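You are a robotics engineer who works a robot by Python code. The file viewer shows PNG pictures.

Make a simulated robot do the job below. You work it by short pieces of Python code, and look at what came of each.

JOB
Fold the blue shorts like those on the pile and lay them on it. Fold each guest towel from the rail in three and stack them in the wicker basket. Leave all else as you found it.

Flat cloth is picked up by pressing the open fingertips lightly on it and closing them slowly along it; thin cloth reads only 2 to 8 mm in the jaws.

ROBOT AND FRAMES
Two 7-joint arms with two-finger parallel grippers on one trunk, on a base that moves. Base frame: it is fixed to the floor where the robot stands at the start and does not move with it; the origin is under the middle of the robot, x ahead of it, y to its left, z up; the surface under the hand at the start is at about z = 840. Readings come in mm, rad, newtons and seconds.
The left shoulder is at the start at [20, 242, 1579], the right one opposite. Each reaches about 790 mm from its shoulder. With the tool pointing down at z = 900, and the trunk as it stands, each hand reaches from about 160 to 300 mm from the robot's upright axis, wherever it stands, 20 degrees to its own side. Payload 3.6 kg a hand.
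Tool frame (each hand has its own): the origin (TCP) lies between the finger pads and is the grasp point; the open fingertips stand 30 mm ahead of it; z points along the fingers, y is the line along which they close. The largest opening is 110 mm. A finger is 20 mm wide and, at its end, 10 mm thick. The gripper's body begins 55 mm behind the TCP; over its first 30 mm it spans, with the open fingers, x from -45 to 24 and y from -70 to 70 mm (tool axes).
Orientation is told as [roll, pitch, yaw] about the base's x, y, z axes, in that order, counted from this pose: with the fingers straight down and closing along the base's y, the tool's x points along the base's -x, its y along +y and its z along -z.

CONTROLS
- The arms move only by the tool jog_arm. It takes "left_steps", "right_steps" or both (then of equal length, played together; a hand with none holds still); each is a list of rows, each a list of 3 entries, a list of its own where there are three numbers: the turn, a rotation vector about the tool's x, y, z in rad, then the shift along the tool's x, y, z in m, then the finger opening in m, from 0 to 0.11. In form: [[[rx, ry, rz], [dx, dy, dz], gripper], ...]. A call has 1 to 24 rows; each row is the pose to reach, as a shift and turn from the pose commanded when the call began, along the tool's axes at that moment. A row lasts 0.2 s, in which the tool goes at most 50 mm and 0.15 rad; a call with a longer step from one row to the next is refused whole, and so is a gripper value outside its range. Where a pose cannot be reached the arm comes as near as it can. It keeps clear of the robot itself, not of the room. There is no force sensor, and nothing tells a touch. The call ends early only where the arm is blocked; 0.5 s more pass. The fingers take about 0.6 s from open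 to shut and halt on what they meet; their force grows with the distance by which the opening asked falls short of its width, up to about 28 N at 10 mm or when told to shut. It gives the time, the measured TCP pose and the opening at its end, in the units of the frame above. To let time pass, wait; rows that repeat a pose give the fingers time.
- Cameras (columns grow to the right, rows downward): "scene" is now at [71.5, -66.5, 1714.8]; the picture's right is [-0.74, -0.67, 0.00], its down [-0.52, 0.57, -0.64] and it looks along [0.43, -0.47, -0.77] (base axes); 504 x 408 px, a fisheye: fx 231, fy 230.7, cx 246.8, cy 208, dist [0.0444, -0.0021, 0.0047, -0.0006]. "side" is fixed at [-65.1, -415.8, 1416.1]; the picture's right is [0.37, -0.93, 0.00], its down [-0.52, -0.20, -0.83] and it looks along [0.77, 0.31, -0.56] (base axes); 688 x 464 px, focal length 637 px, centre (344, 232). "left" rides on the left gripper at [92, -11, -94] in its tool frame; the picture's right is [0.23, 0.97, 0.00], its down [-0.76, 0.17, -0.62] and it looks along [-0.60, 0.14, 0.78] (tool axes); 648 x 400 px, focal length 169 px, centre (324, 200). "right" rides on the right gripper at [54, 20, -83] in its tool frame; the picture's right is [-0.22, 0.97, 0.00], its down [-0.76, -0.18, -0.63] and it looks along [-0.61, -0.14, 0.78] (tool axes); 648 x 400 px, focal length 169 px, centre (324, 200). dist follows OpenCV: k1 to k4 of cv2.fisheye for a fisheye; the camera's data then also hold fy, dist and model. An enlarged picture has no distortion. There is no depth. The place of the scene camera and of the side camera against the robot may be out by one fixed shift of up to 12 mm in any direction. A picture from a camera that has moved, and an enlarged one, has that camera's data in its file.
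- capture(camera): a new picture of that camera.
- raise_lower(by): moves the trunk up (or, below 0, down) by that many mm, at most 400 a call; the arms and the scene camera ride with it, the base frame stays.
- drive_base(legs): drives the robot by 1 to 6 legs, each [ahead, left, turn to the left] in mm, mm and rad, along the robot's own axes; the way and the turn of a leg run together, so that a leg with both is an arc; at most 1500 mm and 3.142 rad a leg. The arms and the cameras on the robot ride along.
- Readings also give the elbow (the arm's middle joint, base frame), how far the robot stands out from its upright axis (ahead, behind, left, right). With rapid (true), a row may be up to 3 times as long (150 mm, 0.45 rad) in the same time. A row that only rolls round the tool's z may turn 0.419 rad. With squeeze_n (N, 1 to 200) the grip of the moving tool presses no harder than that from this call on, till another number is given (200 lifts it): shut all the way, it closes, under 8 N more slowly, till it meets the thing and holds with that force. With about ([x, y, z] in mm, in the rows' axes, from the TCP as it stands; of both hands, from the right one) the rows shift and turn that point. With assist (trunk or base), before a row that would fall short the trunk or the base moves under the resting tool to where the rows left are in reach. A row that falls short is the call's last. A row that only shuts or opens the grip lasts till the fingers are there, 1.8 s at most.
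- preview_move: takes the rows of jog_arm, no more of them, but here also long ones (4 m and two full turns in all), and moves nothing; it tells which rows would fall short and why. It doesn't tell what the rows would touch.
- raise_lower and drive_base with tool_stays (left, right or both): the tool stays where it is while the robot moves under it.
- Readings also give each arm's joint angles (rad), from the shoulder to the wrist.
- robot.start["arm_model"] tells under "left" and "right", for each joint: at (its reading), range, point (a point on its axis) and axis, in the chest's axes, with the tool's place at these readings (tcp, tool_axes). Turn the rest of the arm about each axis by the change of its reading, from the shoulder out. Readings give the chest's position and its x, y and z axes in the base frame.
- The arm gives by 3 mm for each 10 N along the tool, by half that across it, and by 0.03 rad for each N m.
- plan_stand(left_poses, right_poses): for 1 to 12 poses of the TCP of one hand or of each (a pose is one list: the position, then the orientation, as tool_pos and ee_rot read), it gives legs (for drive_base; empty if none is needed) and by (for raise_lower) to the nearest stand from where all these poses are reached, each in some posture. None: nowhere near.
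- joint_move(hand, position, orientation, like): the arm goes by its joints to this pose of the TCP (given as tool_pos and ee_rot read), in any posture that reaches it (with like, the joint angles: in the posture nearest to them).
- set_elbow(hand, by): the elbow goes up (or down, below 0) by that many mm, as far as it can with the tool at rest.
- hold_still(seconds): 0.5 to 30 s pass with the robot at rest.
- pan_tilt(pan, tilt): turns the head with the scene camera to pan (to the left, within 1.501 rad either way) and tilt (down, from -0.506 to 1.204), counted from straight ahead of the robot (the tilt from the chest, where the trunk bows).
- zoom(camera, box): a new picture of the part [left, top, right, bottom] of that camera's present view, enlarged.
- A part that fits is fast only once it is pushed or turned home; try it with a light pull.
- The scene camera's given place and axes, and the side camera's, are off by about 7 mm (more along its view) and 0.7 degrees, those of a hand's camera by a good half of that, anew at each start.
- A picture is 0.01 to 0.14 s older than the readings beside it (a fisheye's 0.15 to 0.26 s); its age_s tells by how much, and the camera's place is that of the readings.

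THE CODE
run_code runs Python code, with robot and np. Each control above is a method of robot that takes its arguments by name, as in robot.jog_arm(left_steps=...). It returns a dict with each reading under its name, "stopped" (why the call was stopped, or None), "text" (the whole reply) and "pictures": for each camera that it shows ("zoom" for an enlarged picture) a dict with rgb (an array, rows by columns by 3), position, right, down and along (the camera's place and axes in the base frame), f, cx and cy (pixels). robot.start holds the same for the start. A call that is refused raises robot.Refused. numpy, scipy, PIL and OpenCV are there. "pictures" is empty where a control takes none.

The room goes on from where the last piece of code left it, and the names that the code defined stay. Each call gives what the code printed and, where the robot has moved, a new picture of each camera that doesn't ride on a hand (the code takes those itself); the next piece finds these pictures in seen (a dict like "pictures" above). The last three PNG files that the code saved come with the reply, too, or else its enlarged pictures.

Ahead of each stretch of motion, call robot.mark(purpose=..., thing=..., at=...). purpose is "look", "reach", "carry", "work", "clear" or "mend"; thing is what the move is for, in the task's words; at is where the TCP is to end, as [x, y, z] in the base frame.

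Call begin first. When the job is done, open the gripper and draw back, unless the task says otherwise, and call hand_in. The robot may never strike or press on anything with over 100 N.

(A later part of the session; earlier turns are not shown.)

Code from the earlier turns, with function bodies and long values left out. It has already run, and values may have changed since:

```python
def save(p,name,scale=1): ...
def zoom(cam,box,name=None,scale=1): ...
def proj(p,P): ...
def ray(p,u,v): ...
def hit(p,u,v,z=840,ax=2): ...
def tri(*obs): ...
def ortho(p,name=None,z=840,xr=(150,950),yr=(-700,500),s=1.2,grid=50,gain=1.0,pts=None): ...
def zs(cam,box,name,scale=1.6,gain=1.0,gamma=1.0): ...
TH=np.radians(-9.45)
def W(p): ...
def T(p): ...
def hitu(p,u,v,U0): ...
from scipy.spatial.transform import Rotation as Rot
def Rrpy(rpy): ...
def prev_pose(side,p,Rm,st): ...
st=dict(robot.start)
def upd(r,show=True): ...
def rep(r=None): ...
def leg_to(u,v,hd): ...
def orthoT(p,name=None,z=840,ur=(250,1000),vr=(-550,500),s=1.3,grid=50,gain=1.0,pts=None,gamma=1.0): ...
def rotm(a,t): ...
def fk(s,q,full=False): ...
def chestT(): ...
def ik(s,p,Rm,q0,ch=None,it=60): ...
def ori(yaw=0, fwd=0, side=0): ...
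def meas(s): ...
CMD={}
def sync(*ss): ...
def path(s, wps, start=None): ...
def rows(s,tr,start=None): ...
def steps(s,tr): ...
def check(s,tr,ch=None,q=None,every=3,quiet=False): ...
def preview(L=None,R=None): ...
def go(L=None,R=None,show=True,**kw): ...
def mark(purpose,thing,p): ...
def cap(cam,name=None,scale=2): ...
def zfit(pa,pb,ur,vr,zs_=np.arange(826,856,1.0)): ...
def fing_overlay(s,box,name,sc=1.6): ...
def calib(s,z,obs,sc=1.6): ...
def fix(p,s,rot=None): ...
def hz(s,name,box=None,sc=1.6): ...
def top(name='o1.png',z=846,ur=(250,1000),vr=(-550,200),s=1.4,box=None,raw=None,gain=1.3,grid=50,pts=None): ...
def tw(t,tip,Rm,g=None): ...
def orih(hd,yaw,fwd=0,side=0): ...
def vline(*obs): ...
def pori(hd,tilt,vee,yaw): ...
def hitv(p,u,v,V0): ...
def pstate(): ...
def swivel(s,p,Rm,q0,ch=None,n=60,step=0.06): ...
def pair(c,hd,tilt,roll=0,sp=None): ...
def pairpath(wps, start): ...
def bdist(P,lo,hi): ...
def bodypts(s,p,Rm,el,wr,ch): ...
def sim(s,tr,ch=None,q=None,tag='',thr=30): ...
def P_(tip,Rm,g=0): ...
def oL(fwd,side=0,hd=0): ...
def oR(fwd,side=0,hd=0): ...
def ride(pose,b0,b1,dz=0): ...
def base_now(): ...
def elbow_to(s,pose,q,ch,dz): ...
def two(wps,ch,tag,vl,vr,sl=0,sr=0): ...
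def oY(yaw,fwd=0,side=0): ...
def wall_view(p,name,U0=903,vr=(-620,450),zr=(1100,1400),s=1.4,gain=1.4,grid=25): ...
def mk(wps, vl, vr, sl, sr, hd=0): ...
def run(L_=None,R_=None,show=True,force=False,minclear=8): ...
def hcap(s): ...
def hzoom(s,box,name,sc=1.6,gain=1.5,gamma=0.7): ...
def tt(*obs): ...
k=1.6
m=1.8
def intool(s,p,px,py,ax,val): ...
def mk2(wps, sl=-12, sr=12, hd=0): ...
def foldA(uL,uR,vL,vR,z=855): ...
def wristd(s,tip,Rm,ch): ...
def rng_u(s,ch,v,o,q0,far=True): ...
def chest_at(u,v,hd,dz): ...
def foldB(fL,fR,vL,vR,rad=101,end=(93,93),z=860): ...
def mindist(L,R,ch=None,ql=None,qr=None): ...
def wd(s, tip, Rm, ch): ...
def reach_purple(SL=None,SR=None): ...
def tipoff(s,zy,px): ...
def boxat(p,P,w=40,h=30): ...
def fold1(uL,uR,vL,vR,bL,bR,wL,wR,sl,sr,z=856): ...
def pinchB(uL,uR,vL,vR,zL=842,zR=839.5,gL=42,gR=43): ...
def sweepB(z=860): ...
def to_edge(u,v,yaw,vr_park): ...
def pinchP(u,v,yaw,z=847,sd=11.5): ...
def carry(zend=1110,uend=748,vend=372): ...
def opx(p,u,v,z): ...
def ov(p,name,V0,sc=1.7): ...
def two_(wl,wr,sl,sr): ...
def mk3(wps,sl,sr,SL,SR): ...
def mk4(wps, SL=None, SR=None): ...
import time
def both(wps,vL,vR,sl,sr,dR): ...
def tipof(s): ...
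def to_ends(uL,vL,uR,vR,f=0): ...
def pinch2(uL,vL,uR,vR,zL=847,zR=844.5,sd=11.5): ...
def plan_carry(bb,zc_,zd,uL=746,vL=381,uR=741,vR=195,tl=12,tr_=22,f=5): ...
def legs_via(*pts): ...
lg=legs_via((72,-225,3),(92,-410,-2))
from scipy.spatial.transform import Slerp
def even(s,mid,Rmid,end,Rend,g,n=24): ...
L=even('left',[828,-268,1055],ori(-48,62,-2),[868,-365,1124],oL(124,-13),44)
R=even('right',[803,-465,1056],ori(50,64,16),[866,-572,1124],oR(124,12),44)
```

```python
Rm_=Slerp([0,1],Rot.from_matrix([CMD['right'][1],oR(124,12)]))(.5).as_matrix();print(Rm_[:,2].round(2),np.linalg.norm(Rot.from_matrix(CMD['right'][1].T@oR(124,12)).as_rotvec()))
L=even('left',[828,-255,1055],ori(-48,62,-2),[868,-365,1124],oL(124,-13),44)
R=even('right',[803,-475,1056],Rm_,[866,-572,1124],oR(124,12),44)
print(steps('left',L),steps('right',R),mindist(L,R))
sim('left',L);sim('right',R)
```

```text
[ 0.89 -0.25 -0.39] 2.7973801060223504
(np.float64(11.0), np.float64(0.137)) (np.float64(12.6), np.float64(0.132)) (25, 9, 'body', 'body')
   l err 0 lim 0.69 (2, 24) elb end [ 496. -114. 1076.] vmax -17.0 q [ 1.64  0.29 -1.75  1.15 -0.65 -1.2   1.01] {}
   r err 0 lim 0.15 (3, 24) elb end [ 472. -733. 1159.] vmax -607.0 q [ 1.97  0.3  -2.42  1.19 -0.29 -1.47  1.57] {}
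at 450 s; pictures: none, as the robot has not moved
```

```python
Rb=Slerp([0,1],Rot.from_matrix([Rm_,ori(50,64,16)]))(.55).as_matrix()
L=even('left',[828,-250,1055],ori(-48,62,-2),[868,-365,1124],oL(124,-13),44)
R=even('right',[803,-478,1056],Rb,[866,-572,1124],oR(124,12),44)
md=mindist(L,R);print(steps('left',L),steps('right',R),md)
if md[0]>30 and run(L,R):
    zl=hzoom('left',[235,105,405,225],'a.png',1.6,1.8,0.7);zr=hzoom('right',[235,75,405,195],'b.png',1.6,1.8,0.7)
    zy=zs('scene',[200,115,320,205],'c.png',1.8,2.0,0.7)
```

```text
(np.float64(11.4), np.float64(0.137)) (np.float64(12.6), np.float64(0.141)) (42, 5, 'body', 'body')
   l err 0 lim 0.69 (2, 24) elb end [ 495. -114. 1075.] vmax -14.0 q [ 1.64  0.29 -1.74  1.15 -0.66 -1.2   1.01] {}
   r err 0 lim 0.27 (3, 24) elb end [ 470. -745. 1146.] vmax -610.0 q [ 1.92  0.35 -2.3   1.19 -0.4  -1.41  1.49] {}
t 455.7 base [  86.3 -407. ] -2.1 chest [ 162.3 -406.1 1126.2] pitch 12.0 out [800.0, 300.0, 380.0, 420.0]
  left [ 843.4 -358.8 1107.9] z [ 0.81 -0.23  0.54] y [-0.56 -0.    0.83] open 43.6 elbow [ 495.3 -113.2 1079.1] q [ 1.66  0.29 -1.76  1.16 -0.63 -1.21  1.01]
  right [ 841.  -578.1 1107.8] z [0.81 0.21 0.55] y [ 0.56  0.   -0.83] open 43.9 elbow [ 466.7 -756.6 1132. ] q [ 1.87  0.39 -2.17  1.2  -0.5  -1.35  1.4 ]
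at 456 s; pictures: scene, side, a.png, b.png, c.png
```

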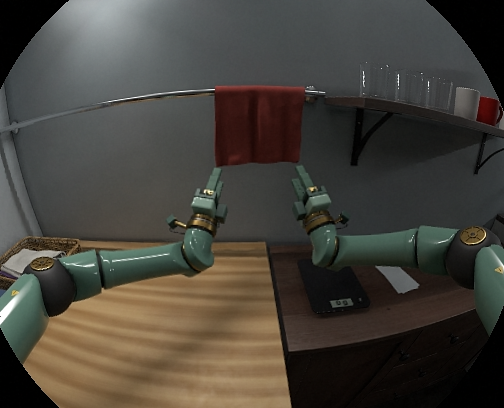

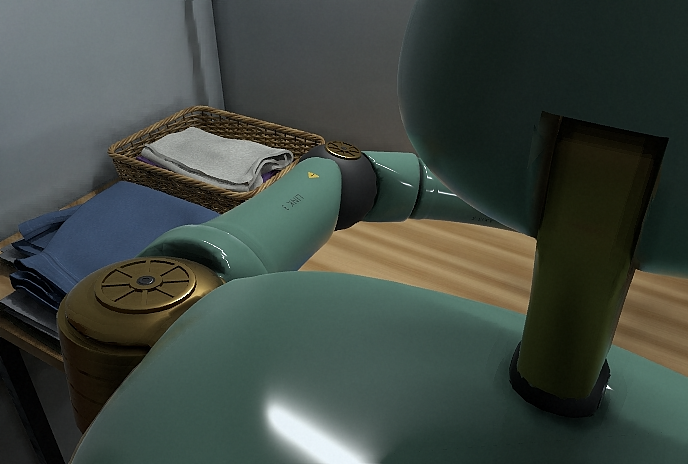

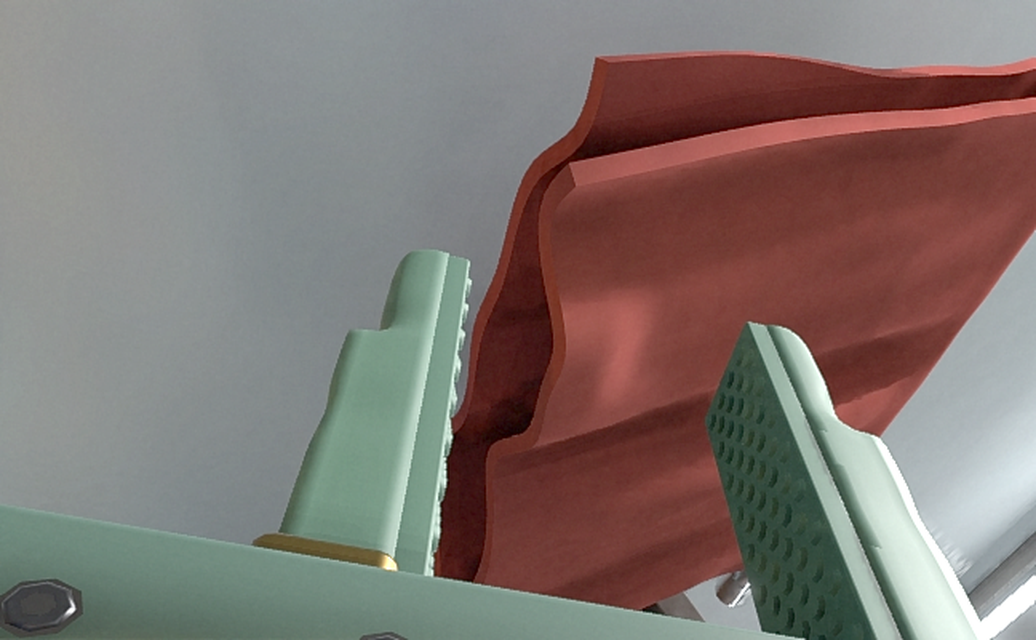

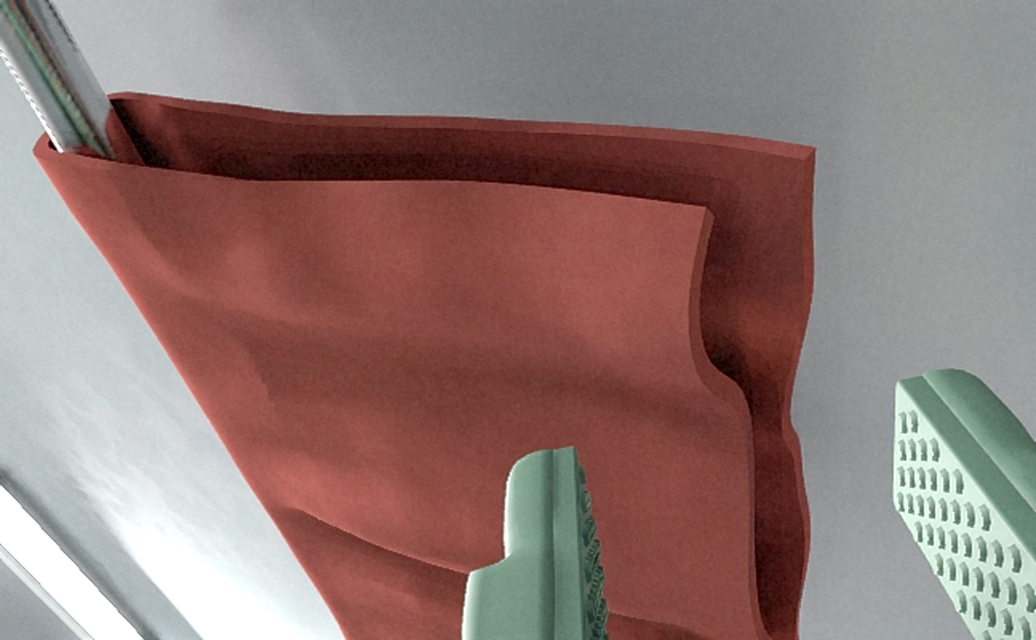

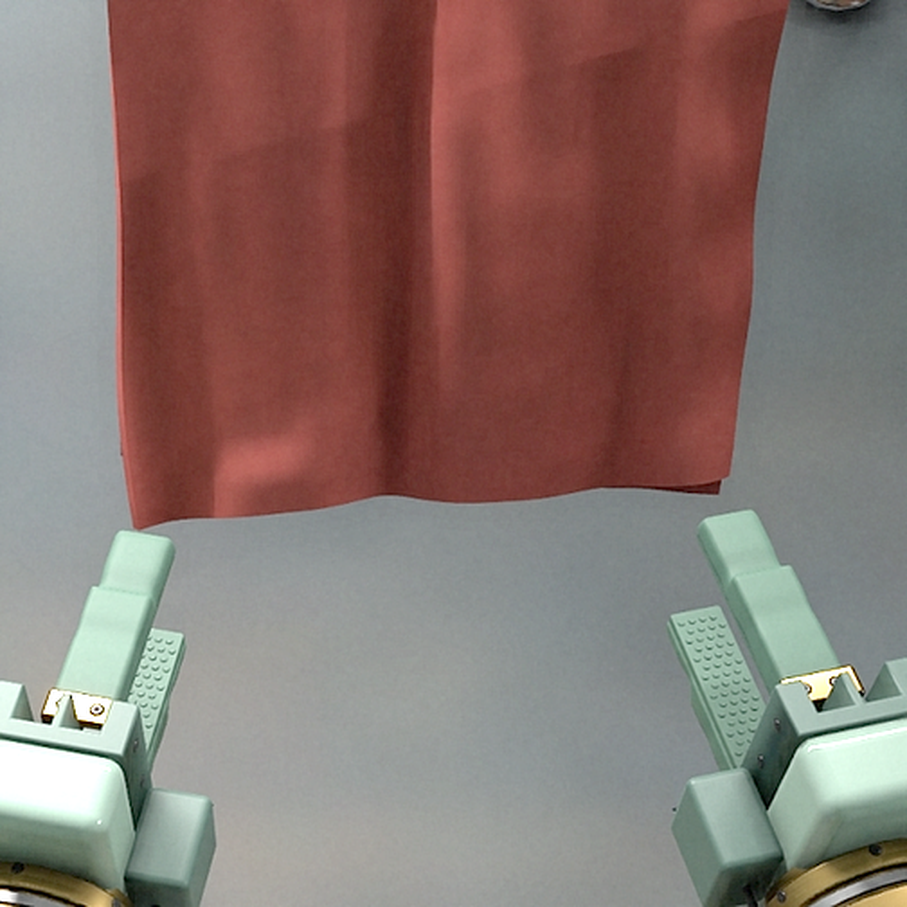

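```python
oL_=tipoff('left',zy,(146,537));oR_=tipoff('right',zy,(726,517));print(oL_,oR_)
print('FL',tt((zy,*(np.array((137,528))+oL_)/m),(zl,576/k,187/k)))
print('BL',tt((zy,*(np.array((122,456))+oL_)/m),(zl,606/k,63/k)))
print('FR',tt((zy,*(np.array((729,476))+oR_)/m),(zr,706/k,207/k)))
print('BR',tt((zy,*(np.array((720,493))+oR_)/m),(zr,806/k,160/k)))
def hemline(zh,pts,zsc,off,spts):
    # match hand-camera hem points to the hem line seen by the scene camera
    sp=np.array(spts,float);ss=np.concatenate([np.linspace(sp[i],sp[i+1],30) for i in range(len(sp)-1)]);out=[]
    for a_ in pts:
        best=min((tt((zsc,*(s_+off)/m),(zh,*np.array(a_)/k)) for s_ in ss),key=lambda t:t[1][0]);out.append((best[0],best[1][0]))
    return out
print('hem L',hemline(zl,[(557,212),(551,245),(558,290),(566,345)],zy,oL_,[(137,528),(180,519),(240,517),(300,512),(345,503)]))
print('hem R',hemline(zr,[(695,255),(689,305),(700,365),(730,400)],zy,oR_,[(729,476),(700,484),(650,486),(600,488),(550,497),(480,502)]))
```

```text
[17.38816544 -4.05373625] [32.36653066 11.78219214]
FL (array([ 898.6, -359.1, 1136.6]), [0.6, 0.6])
BL (array([ 924.8, -352.2, 1157.7]), [0.1, 0.1])
FR (array([ 907.9, -588.7, 1146.8]), [0.9, 0.9])
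BR (array([ 922.7, -590. , 1136. ]), [0.4, 0.4])
hem L [(array([ 903.3, -368.4, 1137.6]), 0.0), (array([ 903.9, -376.7, 1138.9]), 0.1), (array([ 899.7, -384.7, 1140.2]), 0.1), (array([ 894.1, -395. , 1141.9]), 0.1)]
hem R [(array([ 902.1, -584.3, 1147.1]), 0.0), (array([ 897.8, -577.9, 1146.8]), 0.0), (array([ 897.4, -566.7, 1145.6]), 0.1), (array([ 904.2, -554.8, 1143.5]), 0.0)]
at 456 s; pictures: none, as the robot has not moved
```

```python
L=path('left',[tw(4,[896,-374,1139],oL(129,-13),44),tw(9,[907,-378.5,1163],oL(131,-13),44)])
R=path('right',[tw(4,[892,-570,1145],oR(130,12),44),tw(9,[902.5,-568,1171],oR(133,12),44)])
mark('reach','red guest towel',L[-1][0])
if run(L,R):
    zl=hzoom('left',[235,125,405,245],'a.png',1.6,1.8,0.7);zr=hzoom('right',[225,95,405,215],'b.png',1.6,1.8,0.7)
    zy=zs('scene',[200,115,320,205],'c.png',1.8,2.0,0.7)
```

```text
l err 0 lim 0.45 (2, 9) elb end [ 500. -188. 1083.] vmax -123.0 q [ 1.68  0.05 -1.8   0.65 -0.83 -1.14  1.3 ] {}
   r err 0 lim 0.39 (3, 9) elb end [ 482. -696. 1114.] vmax -696.0 q [ 1.81  0.2  -2.17  0.73 -0.63 -1.29  1.62] {}
t 458.6 base [  86.4 -406.9] -2.1 chest [ 162.5 -406.1 1126.2] pitch 12.0 out [840.0, 300.0, 310.0, 360.0]
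  left [ 885.1 -372.6 1143.3] z [ 0.74 -0.23  0.64] y [-0.65  0.    0.76] open 43.6 elbow [ 500.5 -186.4 1083.1] q [ 1.67  0.06 -1.79  0.66 -0.84 -1.13  1.28]
  right [ 880.5 -574.4 1151.5] z [0.72 0.21 0.66] y [ 0.68  0.   -0.73] open 43.9 elbow [ 481.3 -699.5 1114.2] q [ 1.8   0.21 -2.15  0.75 -0.64 -1.29  1.6 ]
at 459 s; pictures: scene, side, a.png, b.png, c.png
```

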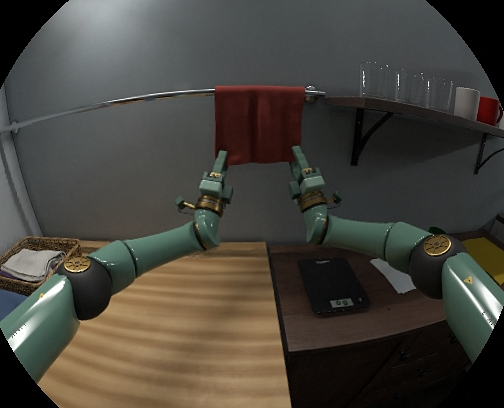

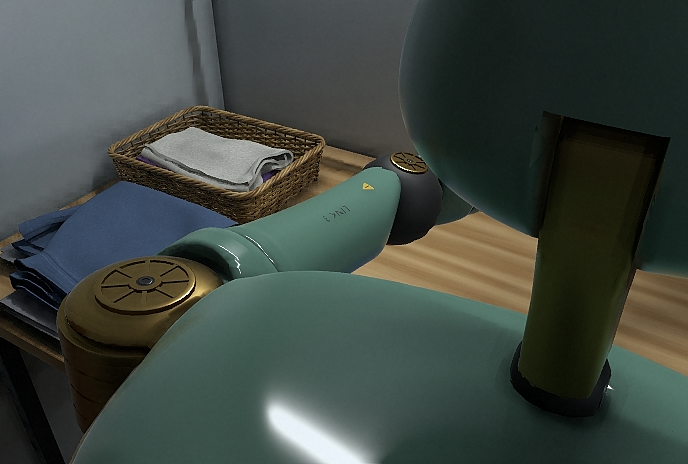

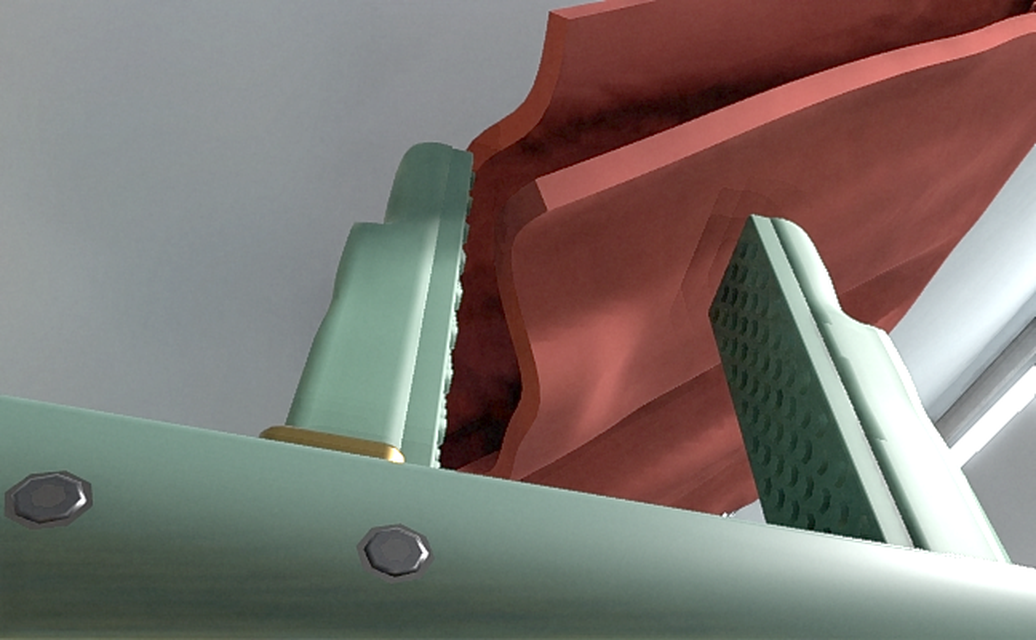

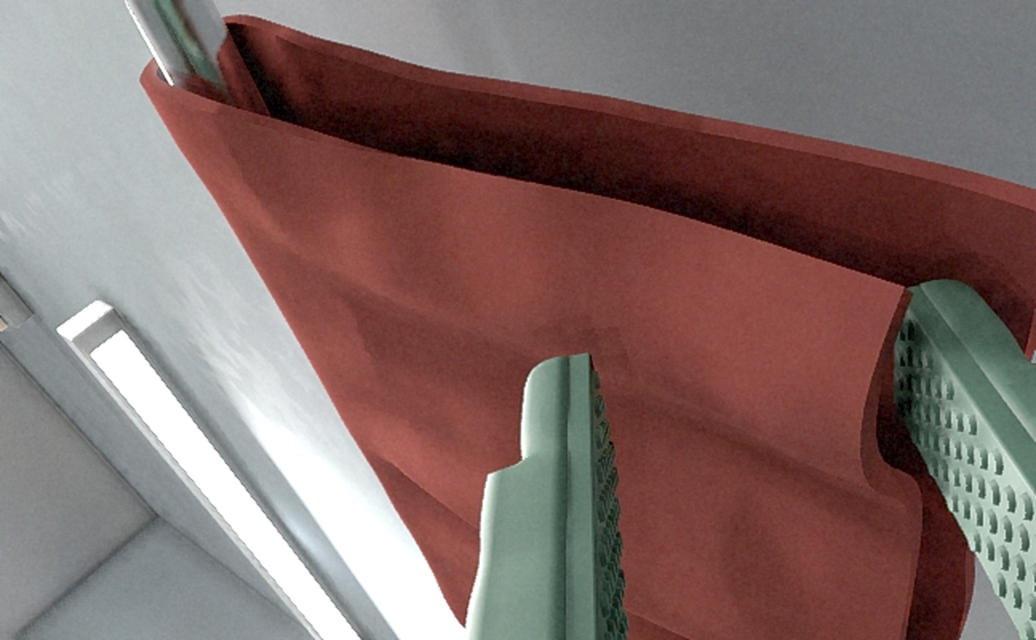

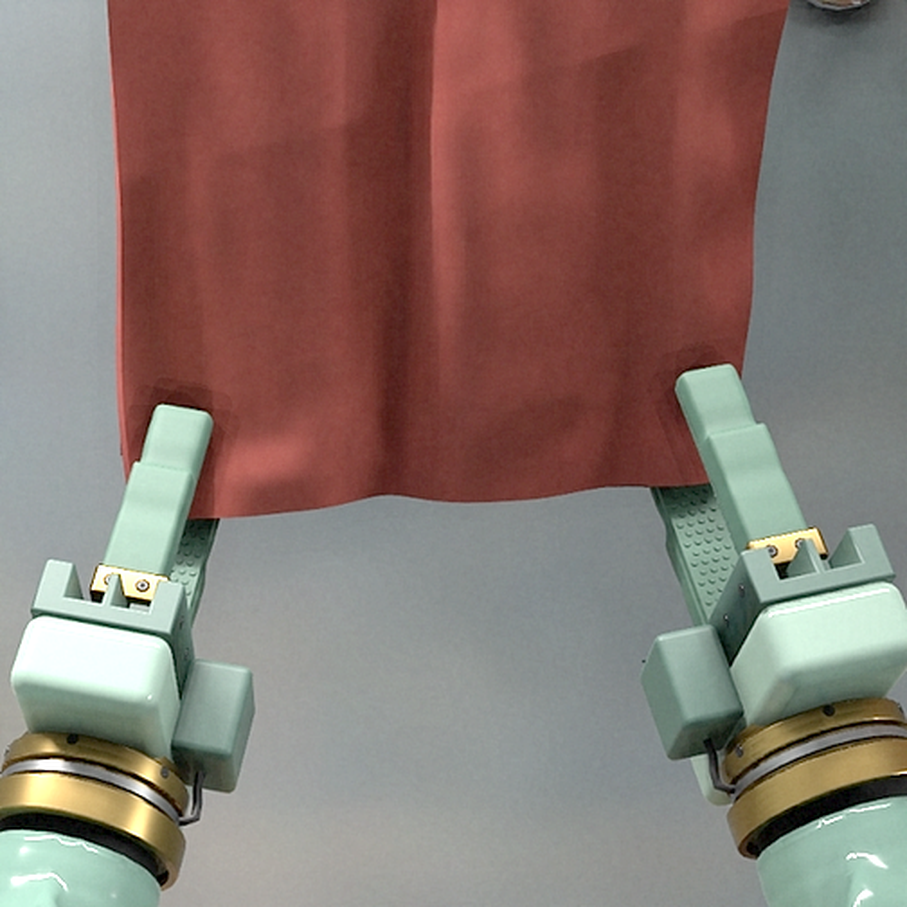

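```python
L=path('left',[tw(3,[911,-379,1161.5],oL(130,-13),24),tw(7,[915,-379,1159],oL(128,-13),0)])
R=path('right',[tw(3,[906.5,-567.5,1169.5],oR(132,12),24),tw(7,[910.5,-567.5,1167],oR(130,12),0)])
mark('reach','red guest towel',L[-1][0])
if run(L,R):
    zl=hzoom('left',[235,125,405,245],'a.png',1.6,1.8,0.7);zr=hzoom('right',[225,95,405,215],'b.png',1.6,1.8,0.7)
    zy=zs('scene',[200,115,320,205],'c.png',1.8,2.0,0.7)
```

```text
l err 0 lim 0.45 (2, 3) elb end [ 500. -188. 1085.] vmax -188.0 q [ 1.68  0.05 -1.79  0.65 -0.81 -1.07  1.26] {}
   r err 0 lim 0.41 (3, 7) elb end [ 483. -697. 1116.] vmax -695.0 q [ 1.81  0.2  -2.16  0.73 -0.64 -1.22  1.59] {}
t 460.4 base [  86.4 -406.9] -2.1 chest [ 162.5 -406.1 1126.2] pitch 12.0 out [840.0, 300.0, 300.0, 350.0]
  left [ 892.  -373.7 1140.3] z [ 0.77 -0.23  0.6 ] y [-0.61 -0.    0.79] open 3.0 elbow [ 499.6 -187.5 1085. ] q [ 1.68  0.05 -1.79  0.65 -0.82 -1.07  1.25]
  right [ 888.5 -574.5 1147.9] z [0.75 0.21 0.63] y [ 0.65  0.   -0.76] open 3.0 elbow [ 481.9 -696.2 1114.9] q [ 1.81  0.2  -2.16  0.72 -0.64 -1.23  1.6 ]
at 461 s; pictures: scene, side, a.png, b.png, c.png
```

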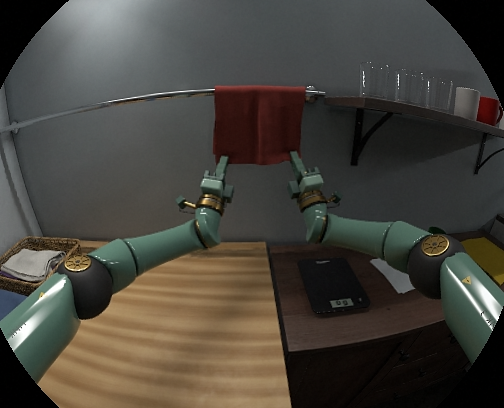

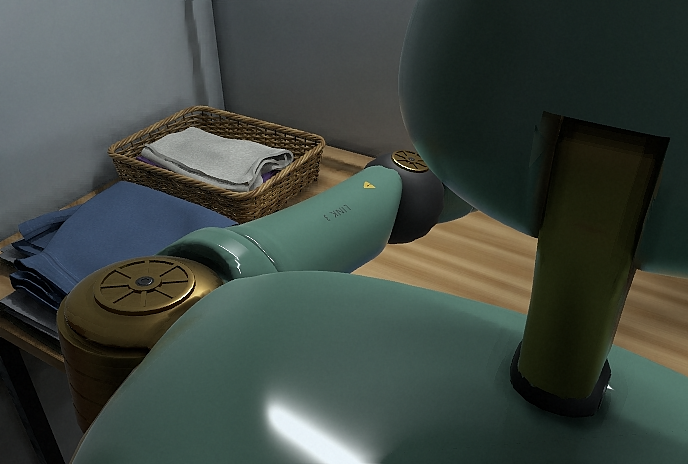

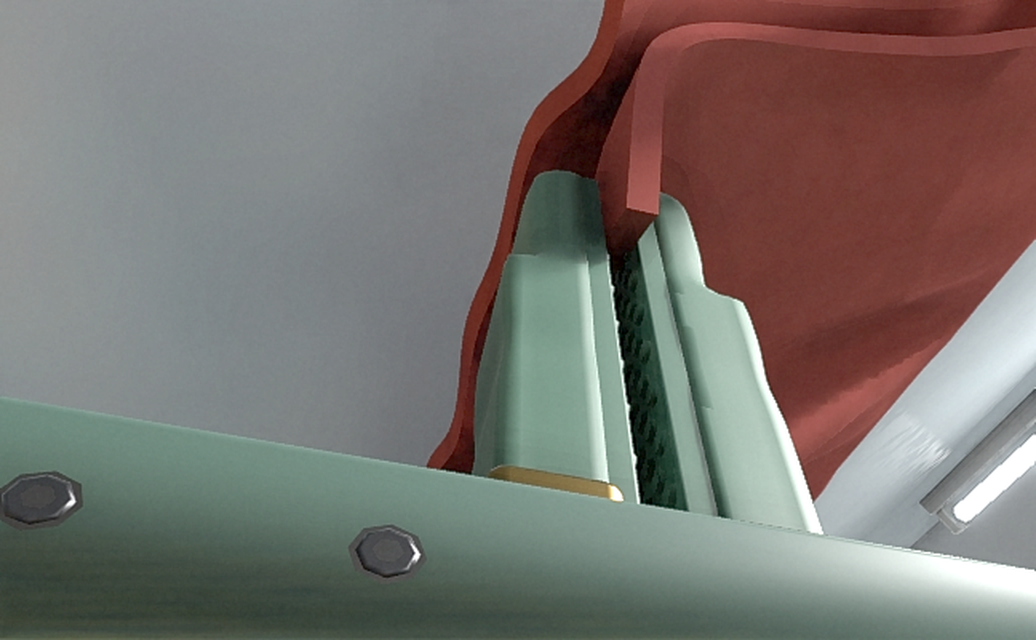

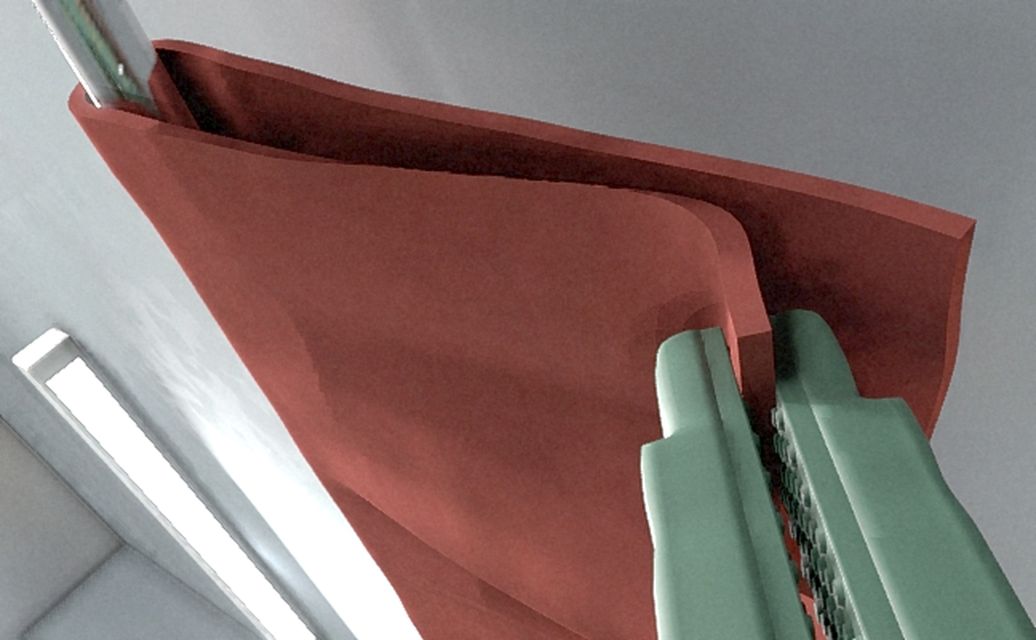

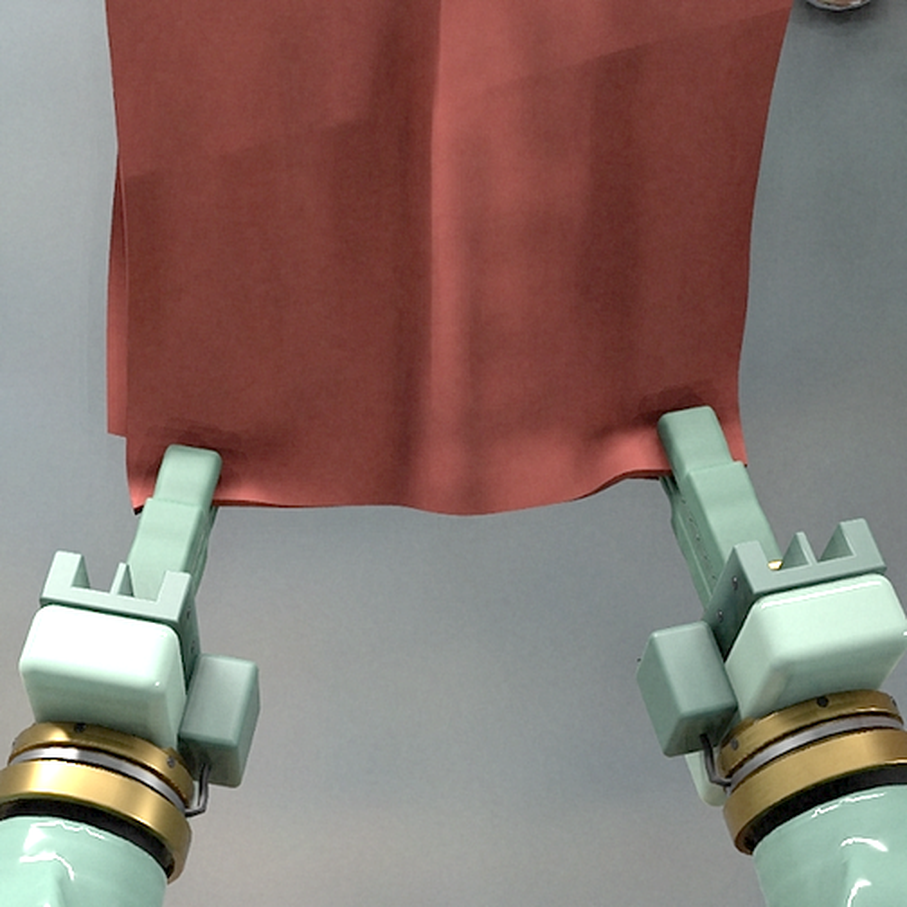

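```python
vL,vR=-240,-444
L,R=mk4([(8,822,1218,102,-340,-540,-13,12,0,-4),(21,590,1300,66,vL-5,vR-5,-12,12,0,-5)])
ql=sim('left',L);qr=sim('right',R);print(mindist(L,R))
L4,R4=mk4([(11,756,1292,70,vL,vR,-12,12,0,-5)],list(L[-1]),list(R[-1]))
q5=sim('left',L4,None,ql);q6=sim('right',R4,None,qr)
L5,R5=mk4([(w[0],w[1]-6,w[2],w[3],vL,vR,-12,12,0,-5) for w in [(4,762,1252,66),(7,720,1231,60),(10,660,1192,50),(15,562,1088,28),(21,460,975,-2),(26,530,926,-11),(31,580,856,-25)]],list(L4[-1]),list(R4[-1]))
q7=sim('left',L5,None,q5);q8=sim('right',R5,None,q6);print(mindist(L5,R5,None,q5,q6))
print(wd('left',[735,vL,842],oL(-2.5,0),chestT()),wd('right',[730,vR-8,840],oR(-2.5,0),chestT()))
```

```text
l err 0 lim 0.36 (4, 20) elb end [ 341.   63. 1276.] vmax 63.0 q [ 2.59  0.93 -1.44  2.16  1.88 -1.67  0.16] {}
   r err 0 lim 0.09 (1, 21) elb end [ 306. -772. 1378.] vmax -712.0 q [ 2.88  0.48 -1.79  2.    1.81 -1.33  0.32] {}
(96, 1, 'box', 'box')
   l err 0 lim 0.37 (4, 1) elb end [ 403.   25. 1252.] vmax 62.0 q [ 2.34  0.78 -1.53  1.71  1.48 -1.27 -0.23] {}
   r err 0 lim 0.09 (1, 1) elb end [ 362. -711. 1364.] vmax -711.0 q [ 2.73  0.26 -2.1   1.53  1.57 -0.86  0.03] {}
   l err 0 lim 0.13 (4, 20) elb end [ 459.   -4. 1123.] vmax 81.0 q [ 1.81  0.66 -1.85  1.49  2.63 -1.75 -0.22] {}
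   r err 0 lim 0.13 (5, 31) elb end [ 482. -701. 1137.] vmax -701.0 q [ 1.86  0.22 -1.95  1.28  2.73 -1.61 -0.21] {}
(108, 1, 'box', 'box')
562.6982419282922 602.6407760059152
at 461 s; pictures: none, as the robot has not moved
```

```python
vL,vR=30,-174
L,R=mk4([(8,822,1220,102,-362,-562,-13,12,0,-5),(21,590,1315,66,-335,-539,-12,12,-3,-18)])
ql=sim('left',L);qr=sim('right',R);print(mindist(L,R))
b0=base_now();bw=(87,-76,2);chw=chest_at(*bw,-450)
SL=ride(L[-1],b0,bw);SR=ride(R[-1],b0,bw);print((SL[0]+30*SL[1][:,2]).round(),(SR[0]+30*SR[1][:,2]).round())
L4,R4=mk4([(11,755,1292,70,vL,vR,-12,12,0,-5)],SL,SR)
q5=sim('left',L4,chw,ql);q6=sim('right',R4,chw,qr)
L5,R5=mk4([(w[0],w[1]-7,w[2],w[3],vL,vR,-11,12,0,-5) for w in [(4,762,1252,66),(7,720,1231,60),(10,660,1192,50),(15,562,1088,28),(21,465,975,-2),(26,530,926,-11),(31,580,856,-25)]],list(L4[-1]),list(R4[-1]))
q7=sim('left',L5,chw,q5);q8=sim('right',R5,chw,q6)
```

```text
l err 0 lim 0.42 (1, 21) elb end [ 383.   -5. 1310.] vmax -5.0 q [ 2.55  0.65 -1.38  2.03  1.86 -1.73  0.29] {}
   r err 0 lim 0.04 (1, 21) elb end [ 275. -841. 1347.] vmax -713.0 q [ 2.93  0.74 -1.79  2.09  1.9  -1.4   0.19] {}
(96, 1, 'box', 'box')
[ 584.   32. 1315.] [ 581. -173. 1315.]
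   l err 0 lim 0.44 (1, 1) elb end [ 420.  309. 1257.] vmax 345.0 q [ 2.25  0.52 -1.43  1.6   1.41 -1.34 -0.13] {}
   r err 0 lim 0.04 (1, 1) elb end [ 358. -439. 1358.] vmax -439.0 q [ 2.79  0.51 -2.17  1.69  1.52 -0.87 -0.01] {}
   l err 0 lim 0.26 (4, 20) elb end [ 466.  277. 1103.] vmax 357.0 q [ 1.72  0.41 -1.72  1.34  2.6  -1.84 -0.09] {'bn': (12, 'cam', 31), 'br': (12, 'cam', 31), 'pile': (26, 'cam', 31)}
   r err 0 lim 0.1 (5, 31) elb end [ 483. -416. 1170.] vmax -416.0 q [ 1.99  0.45 -2.14  1.47  2.76 -1.48 -0.34] {}
at 461 s; pictures: none, as the robot has not moved
```

```python
L,R=mk4([(8,822,1215,104,-362,-562,-13,12,0,-5),(21,592,1292,72,-335,-539,-11,12,-3,-18)])
mark('carry','red guest towel',L[-1][0])
run(L,R)
cap('scene','a.png',2)
```

```text
l err 0 lim 0.33 (4, 21) elb end [ 395.   -0. 1293.] vmax -0.0 q [ 2.47  0.67 -1.38  2.18  1.69 -1.77  0.41] {}
   r err 0 lim 0.07 (1, 21) elb end [ 280. -849. 1338.] vmax -712.0 q [ 2.89  0.77 -1.82  2.24  1.67 -1.39  0.34] {}
t 465.5 base [  86.4 -406.9] -2.1 chest [ 162.5 -406.2 1125.9] pitch 12.0 out [510.0, 300.0, 480.0, 500.0]
  left [ 564.1 -329.7 1301.2] z [ 0.92 -0.25 -0.3 ] y [ 0.31 -0.01  0.95] open 3.0 elbow [3.850e+02 1.100e+00 1.303e+03] q [ 2.53  0.68 -1.44  2.18  1.68 -1.7   0.4 ]
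  right [ 545.6 -544.2 1300.8] z [ 0.94  0.16 -0.3 ] y [-0.31  0.02 -0.95] open 2.9 elbow [ 316.7 -854.5 1309.2] q [ 2.67  0.79 -1.57  2.24  1.7  -1.6   0.37]
at 466 s; pictures: scene, side, a.png
```

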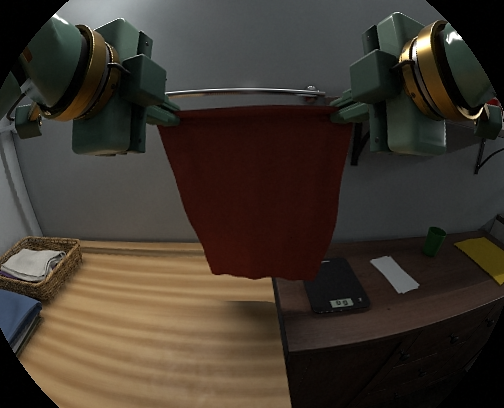

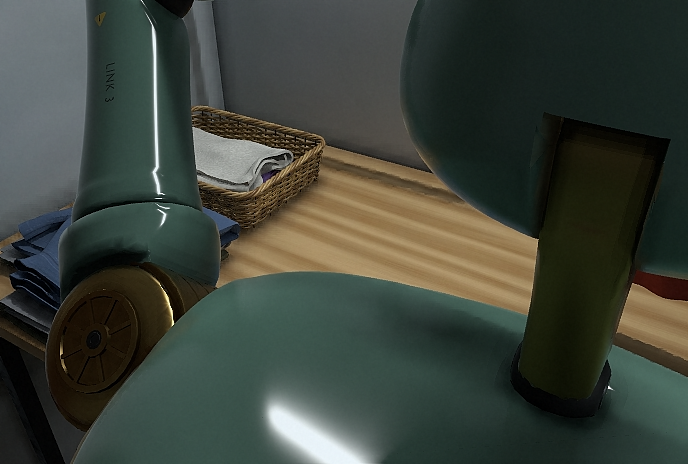

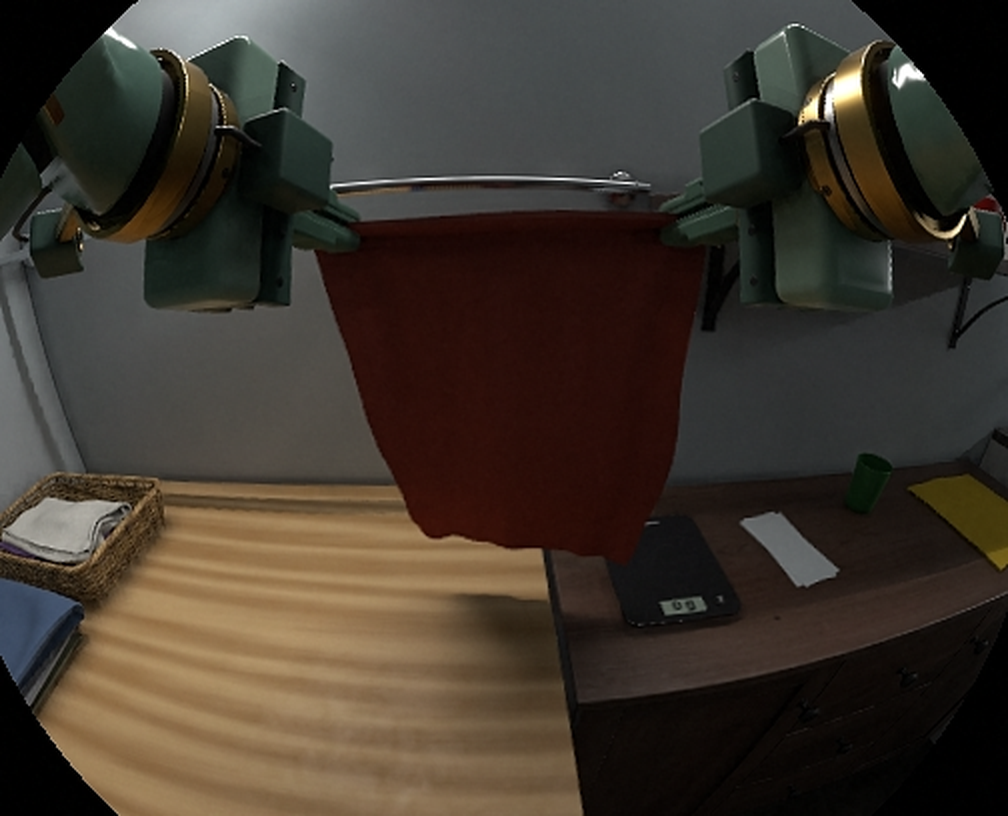

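```python
lg=legs_via((74,-259,0),(89,-78,2));print(lg)
mark('carry','red guest towel',[727,33,1302])
r=upd(robot.drive_base(legs=lg));sync()
for s in ('left','right'): CMD[s][2]=0
L4,R4=mk4([(11,757,1292,70,vL,vR,-8,12,0,-5)])
run(L4,R4)
time.sleep(2.5)
zy=zs('scene',[130,90,340,300],'a.png',1.8,1.8,0.75)
zsd=zs('side',[300,100,560,275],'b.png',1.6,1.6,0.8)
```

```text
[[-15.126714880952246, 147.692464284728, 0.03706638568653589], [18.15752282807915, 180.7198216546338, 0.034906585039886584]]
t 468.9 base [ 88.7 -78.6] 2.3 chest [ 164.7  -73.7 1126. ] pitch 12.0 out [510.0, 300.0, 480.0, 500.0]
  left [ 559.6   32.2 1300.8] z [ 0.94 -0.17 -0.3 ] y [0.31 0.   0.95] open 3.0 elbow [ 355.7  348.1 1303.9] q [ 2.53  0.67 -1.45  2.18  1.68 -1.71  0.41]
  right [ 557.  -182.5 1300.5] z [ 0.93  0.23 -0.3 ] y [-0.31 -0.   -0.95] open 2.9 elbow [ 351.4 -509.1 1309. ] q [ 2.67  0.79 -1.57  2.24  1.7  -1.6   0.37]
   l err 0 lim 0.36 (4, 1) elb end [ 418.  299. 1271.] vmax 346.0 q [ 2.31  0.49 -1.5   1.59  1.42 -1.39 -0.06] {}
   r err 0 lim 0.29 (4, 1) elb end [ 410. -463. 1293.] vmax -463.0 q [ 2.48  0.62 -1.71  1.69  1.47 -1.23 -0.05] {}
t 471.9 base [ 88.6 -78.8] 2.3 chest [ 164.5  -73.5 1126.3] pitch 12.0 out [680.0, 300.0, 430.0, 460.0]
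  left [ 728.9   34.2 1302.5] z [ 0.93 -0.14 -0.33] y [ 0.34 -0.    0.94] open 3.0 elbow [ 422.9  298.4 1262.1] q [ 2.27  0.48 -1.44  1.59  1.4  -1.43 -0.06]
  right [ 724.6 -179.6 1302.4] z [ 0.92  0.21 -0.34] y [-0.34 -0.   -0.94] open 2.9 elbow [ 421.7 -463.2 1275.9] q [ 2.38  0.62 -1.58  1.69  1.46 -1.32 -0.06]
at 475 s; pictures: scene, side, a.png, b.png
```

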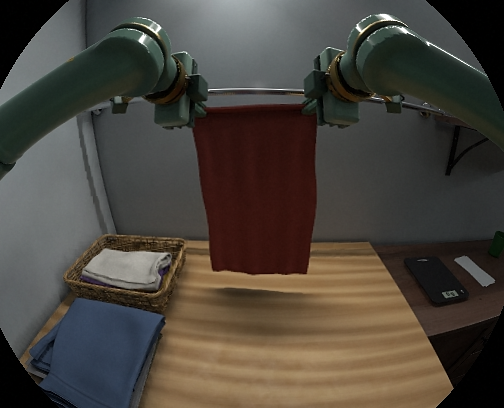

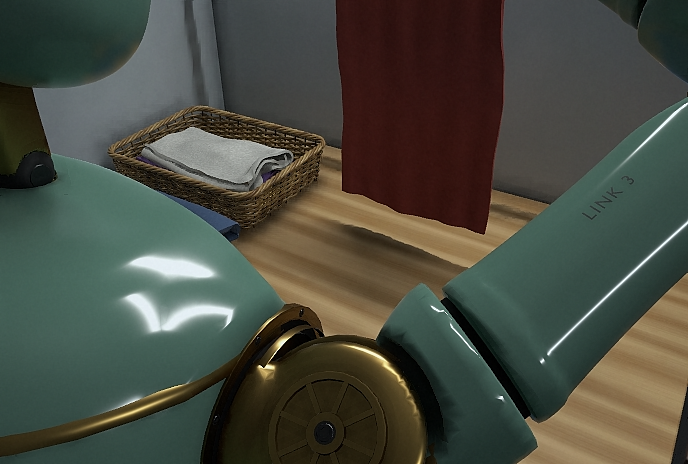

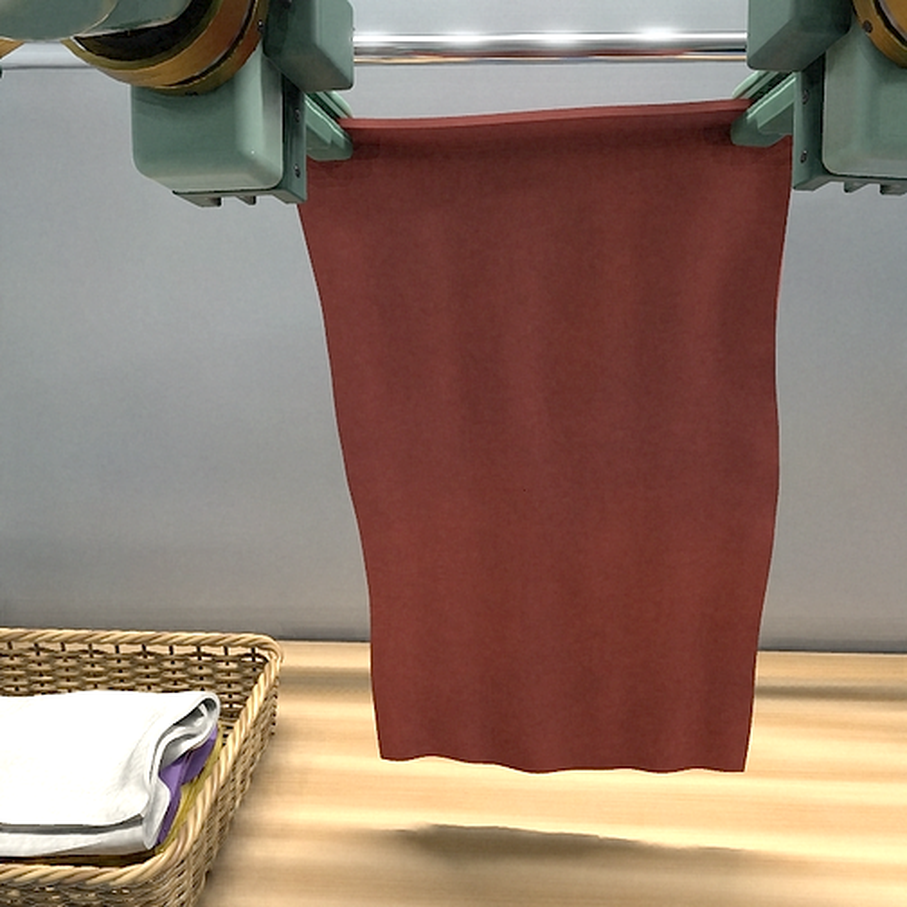

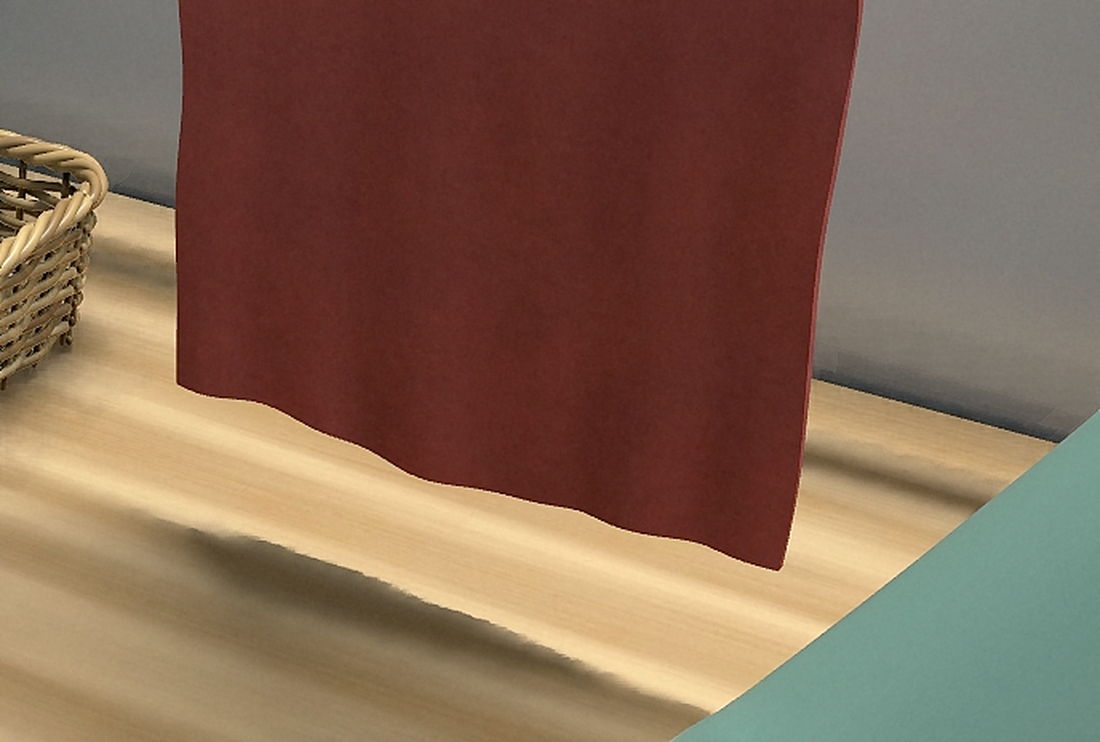

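```python
L5,R5=mk4([(w[0],w[1]-5,w[2],w[3],vL,vR,-7,12,0,-5) for w in [(4,762,1252,66),(7,720,1231,60),(10,660,1192,50),(15,562,1088,28),(20,492,1003,6)]])
mark('carry','red guest towel',L5[-1][0])
run(L5,R5)
hl=hcap('left');hr=hcap('right')
orthoT(hl,'a.png',843,(420,850),(-260,120),2,50,1.3);orthoT(hr,'b.png',843,(420,850),(-260,120),2,50,1.3)
zy=top('c.png',843,(420,850),(-260,120),2)
```

```text
l err 0 lim 0.32 (4, 20) elb end [ 412.  341. 1231.] vmax 342.0 q [ 2.21  0.64 -1.68  2.2   2.33 -1.63  0.41] {}
   r err 0 lim 0.21 (4, 20) elb end [ 412. -504. 1242.] vmax -465.0 q [ 2.32  0.78 -1.79  2.3   2.29 -1.46  0.36] {}
t 479.0 base [ 88.6 -78.8] 2.3 chest [ 164.6  -73.5 1126.2] pitch 12.0 out [450.0, 300.0, 470.0, 500.0]
  left [ 483.5   33.3 1032.6] z [ 0.1  -0.12 -0.99] y [0.99 0.   0.1 ] open 3.0 elbow [ 411.7  341.  1232.1] q [ 2.22  0.64 -1.68  2.2   2.33 -1.63  0.41]
  right [ 478.  -180.1 1032. ] z [ 0.11  0.21 -0.97] y [-0.99  0.   -0.11] open 2.9 elbow [ 412.3 -504.2 1241. ] q [ 2.32  0.78 -1.78  2.31  2.29 -1.47  0.37]
at 479 s; pictures: scene, side, a.png, b.png, c.png
```

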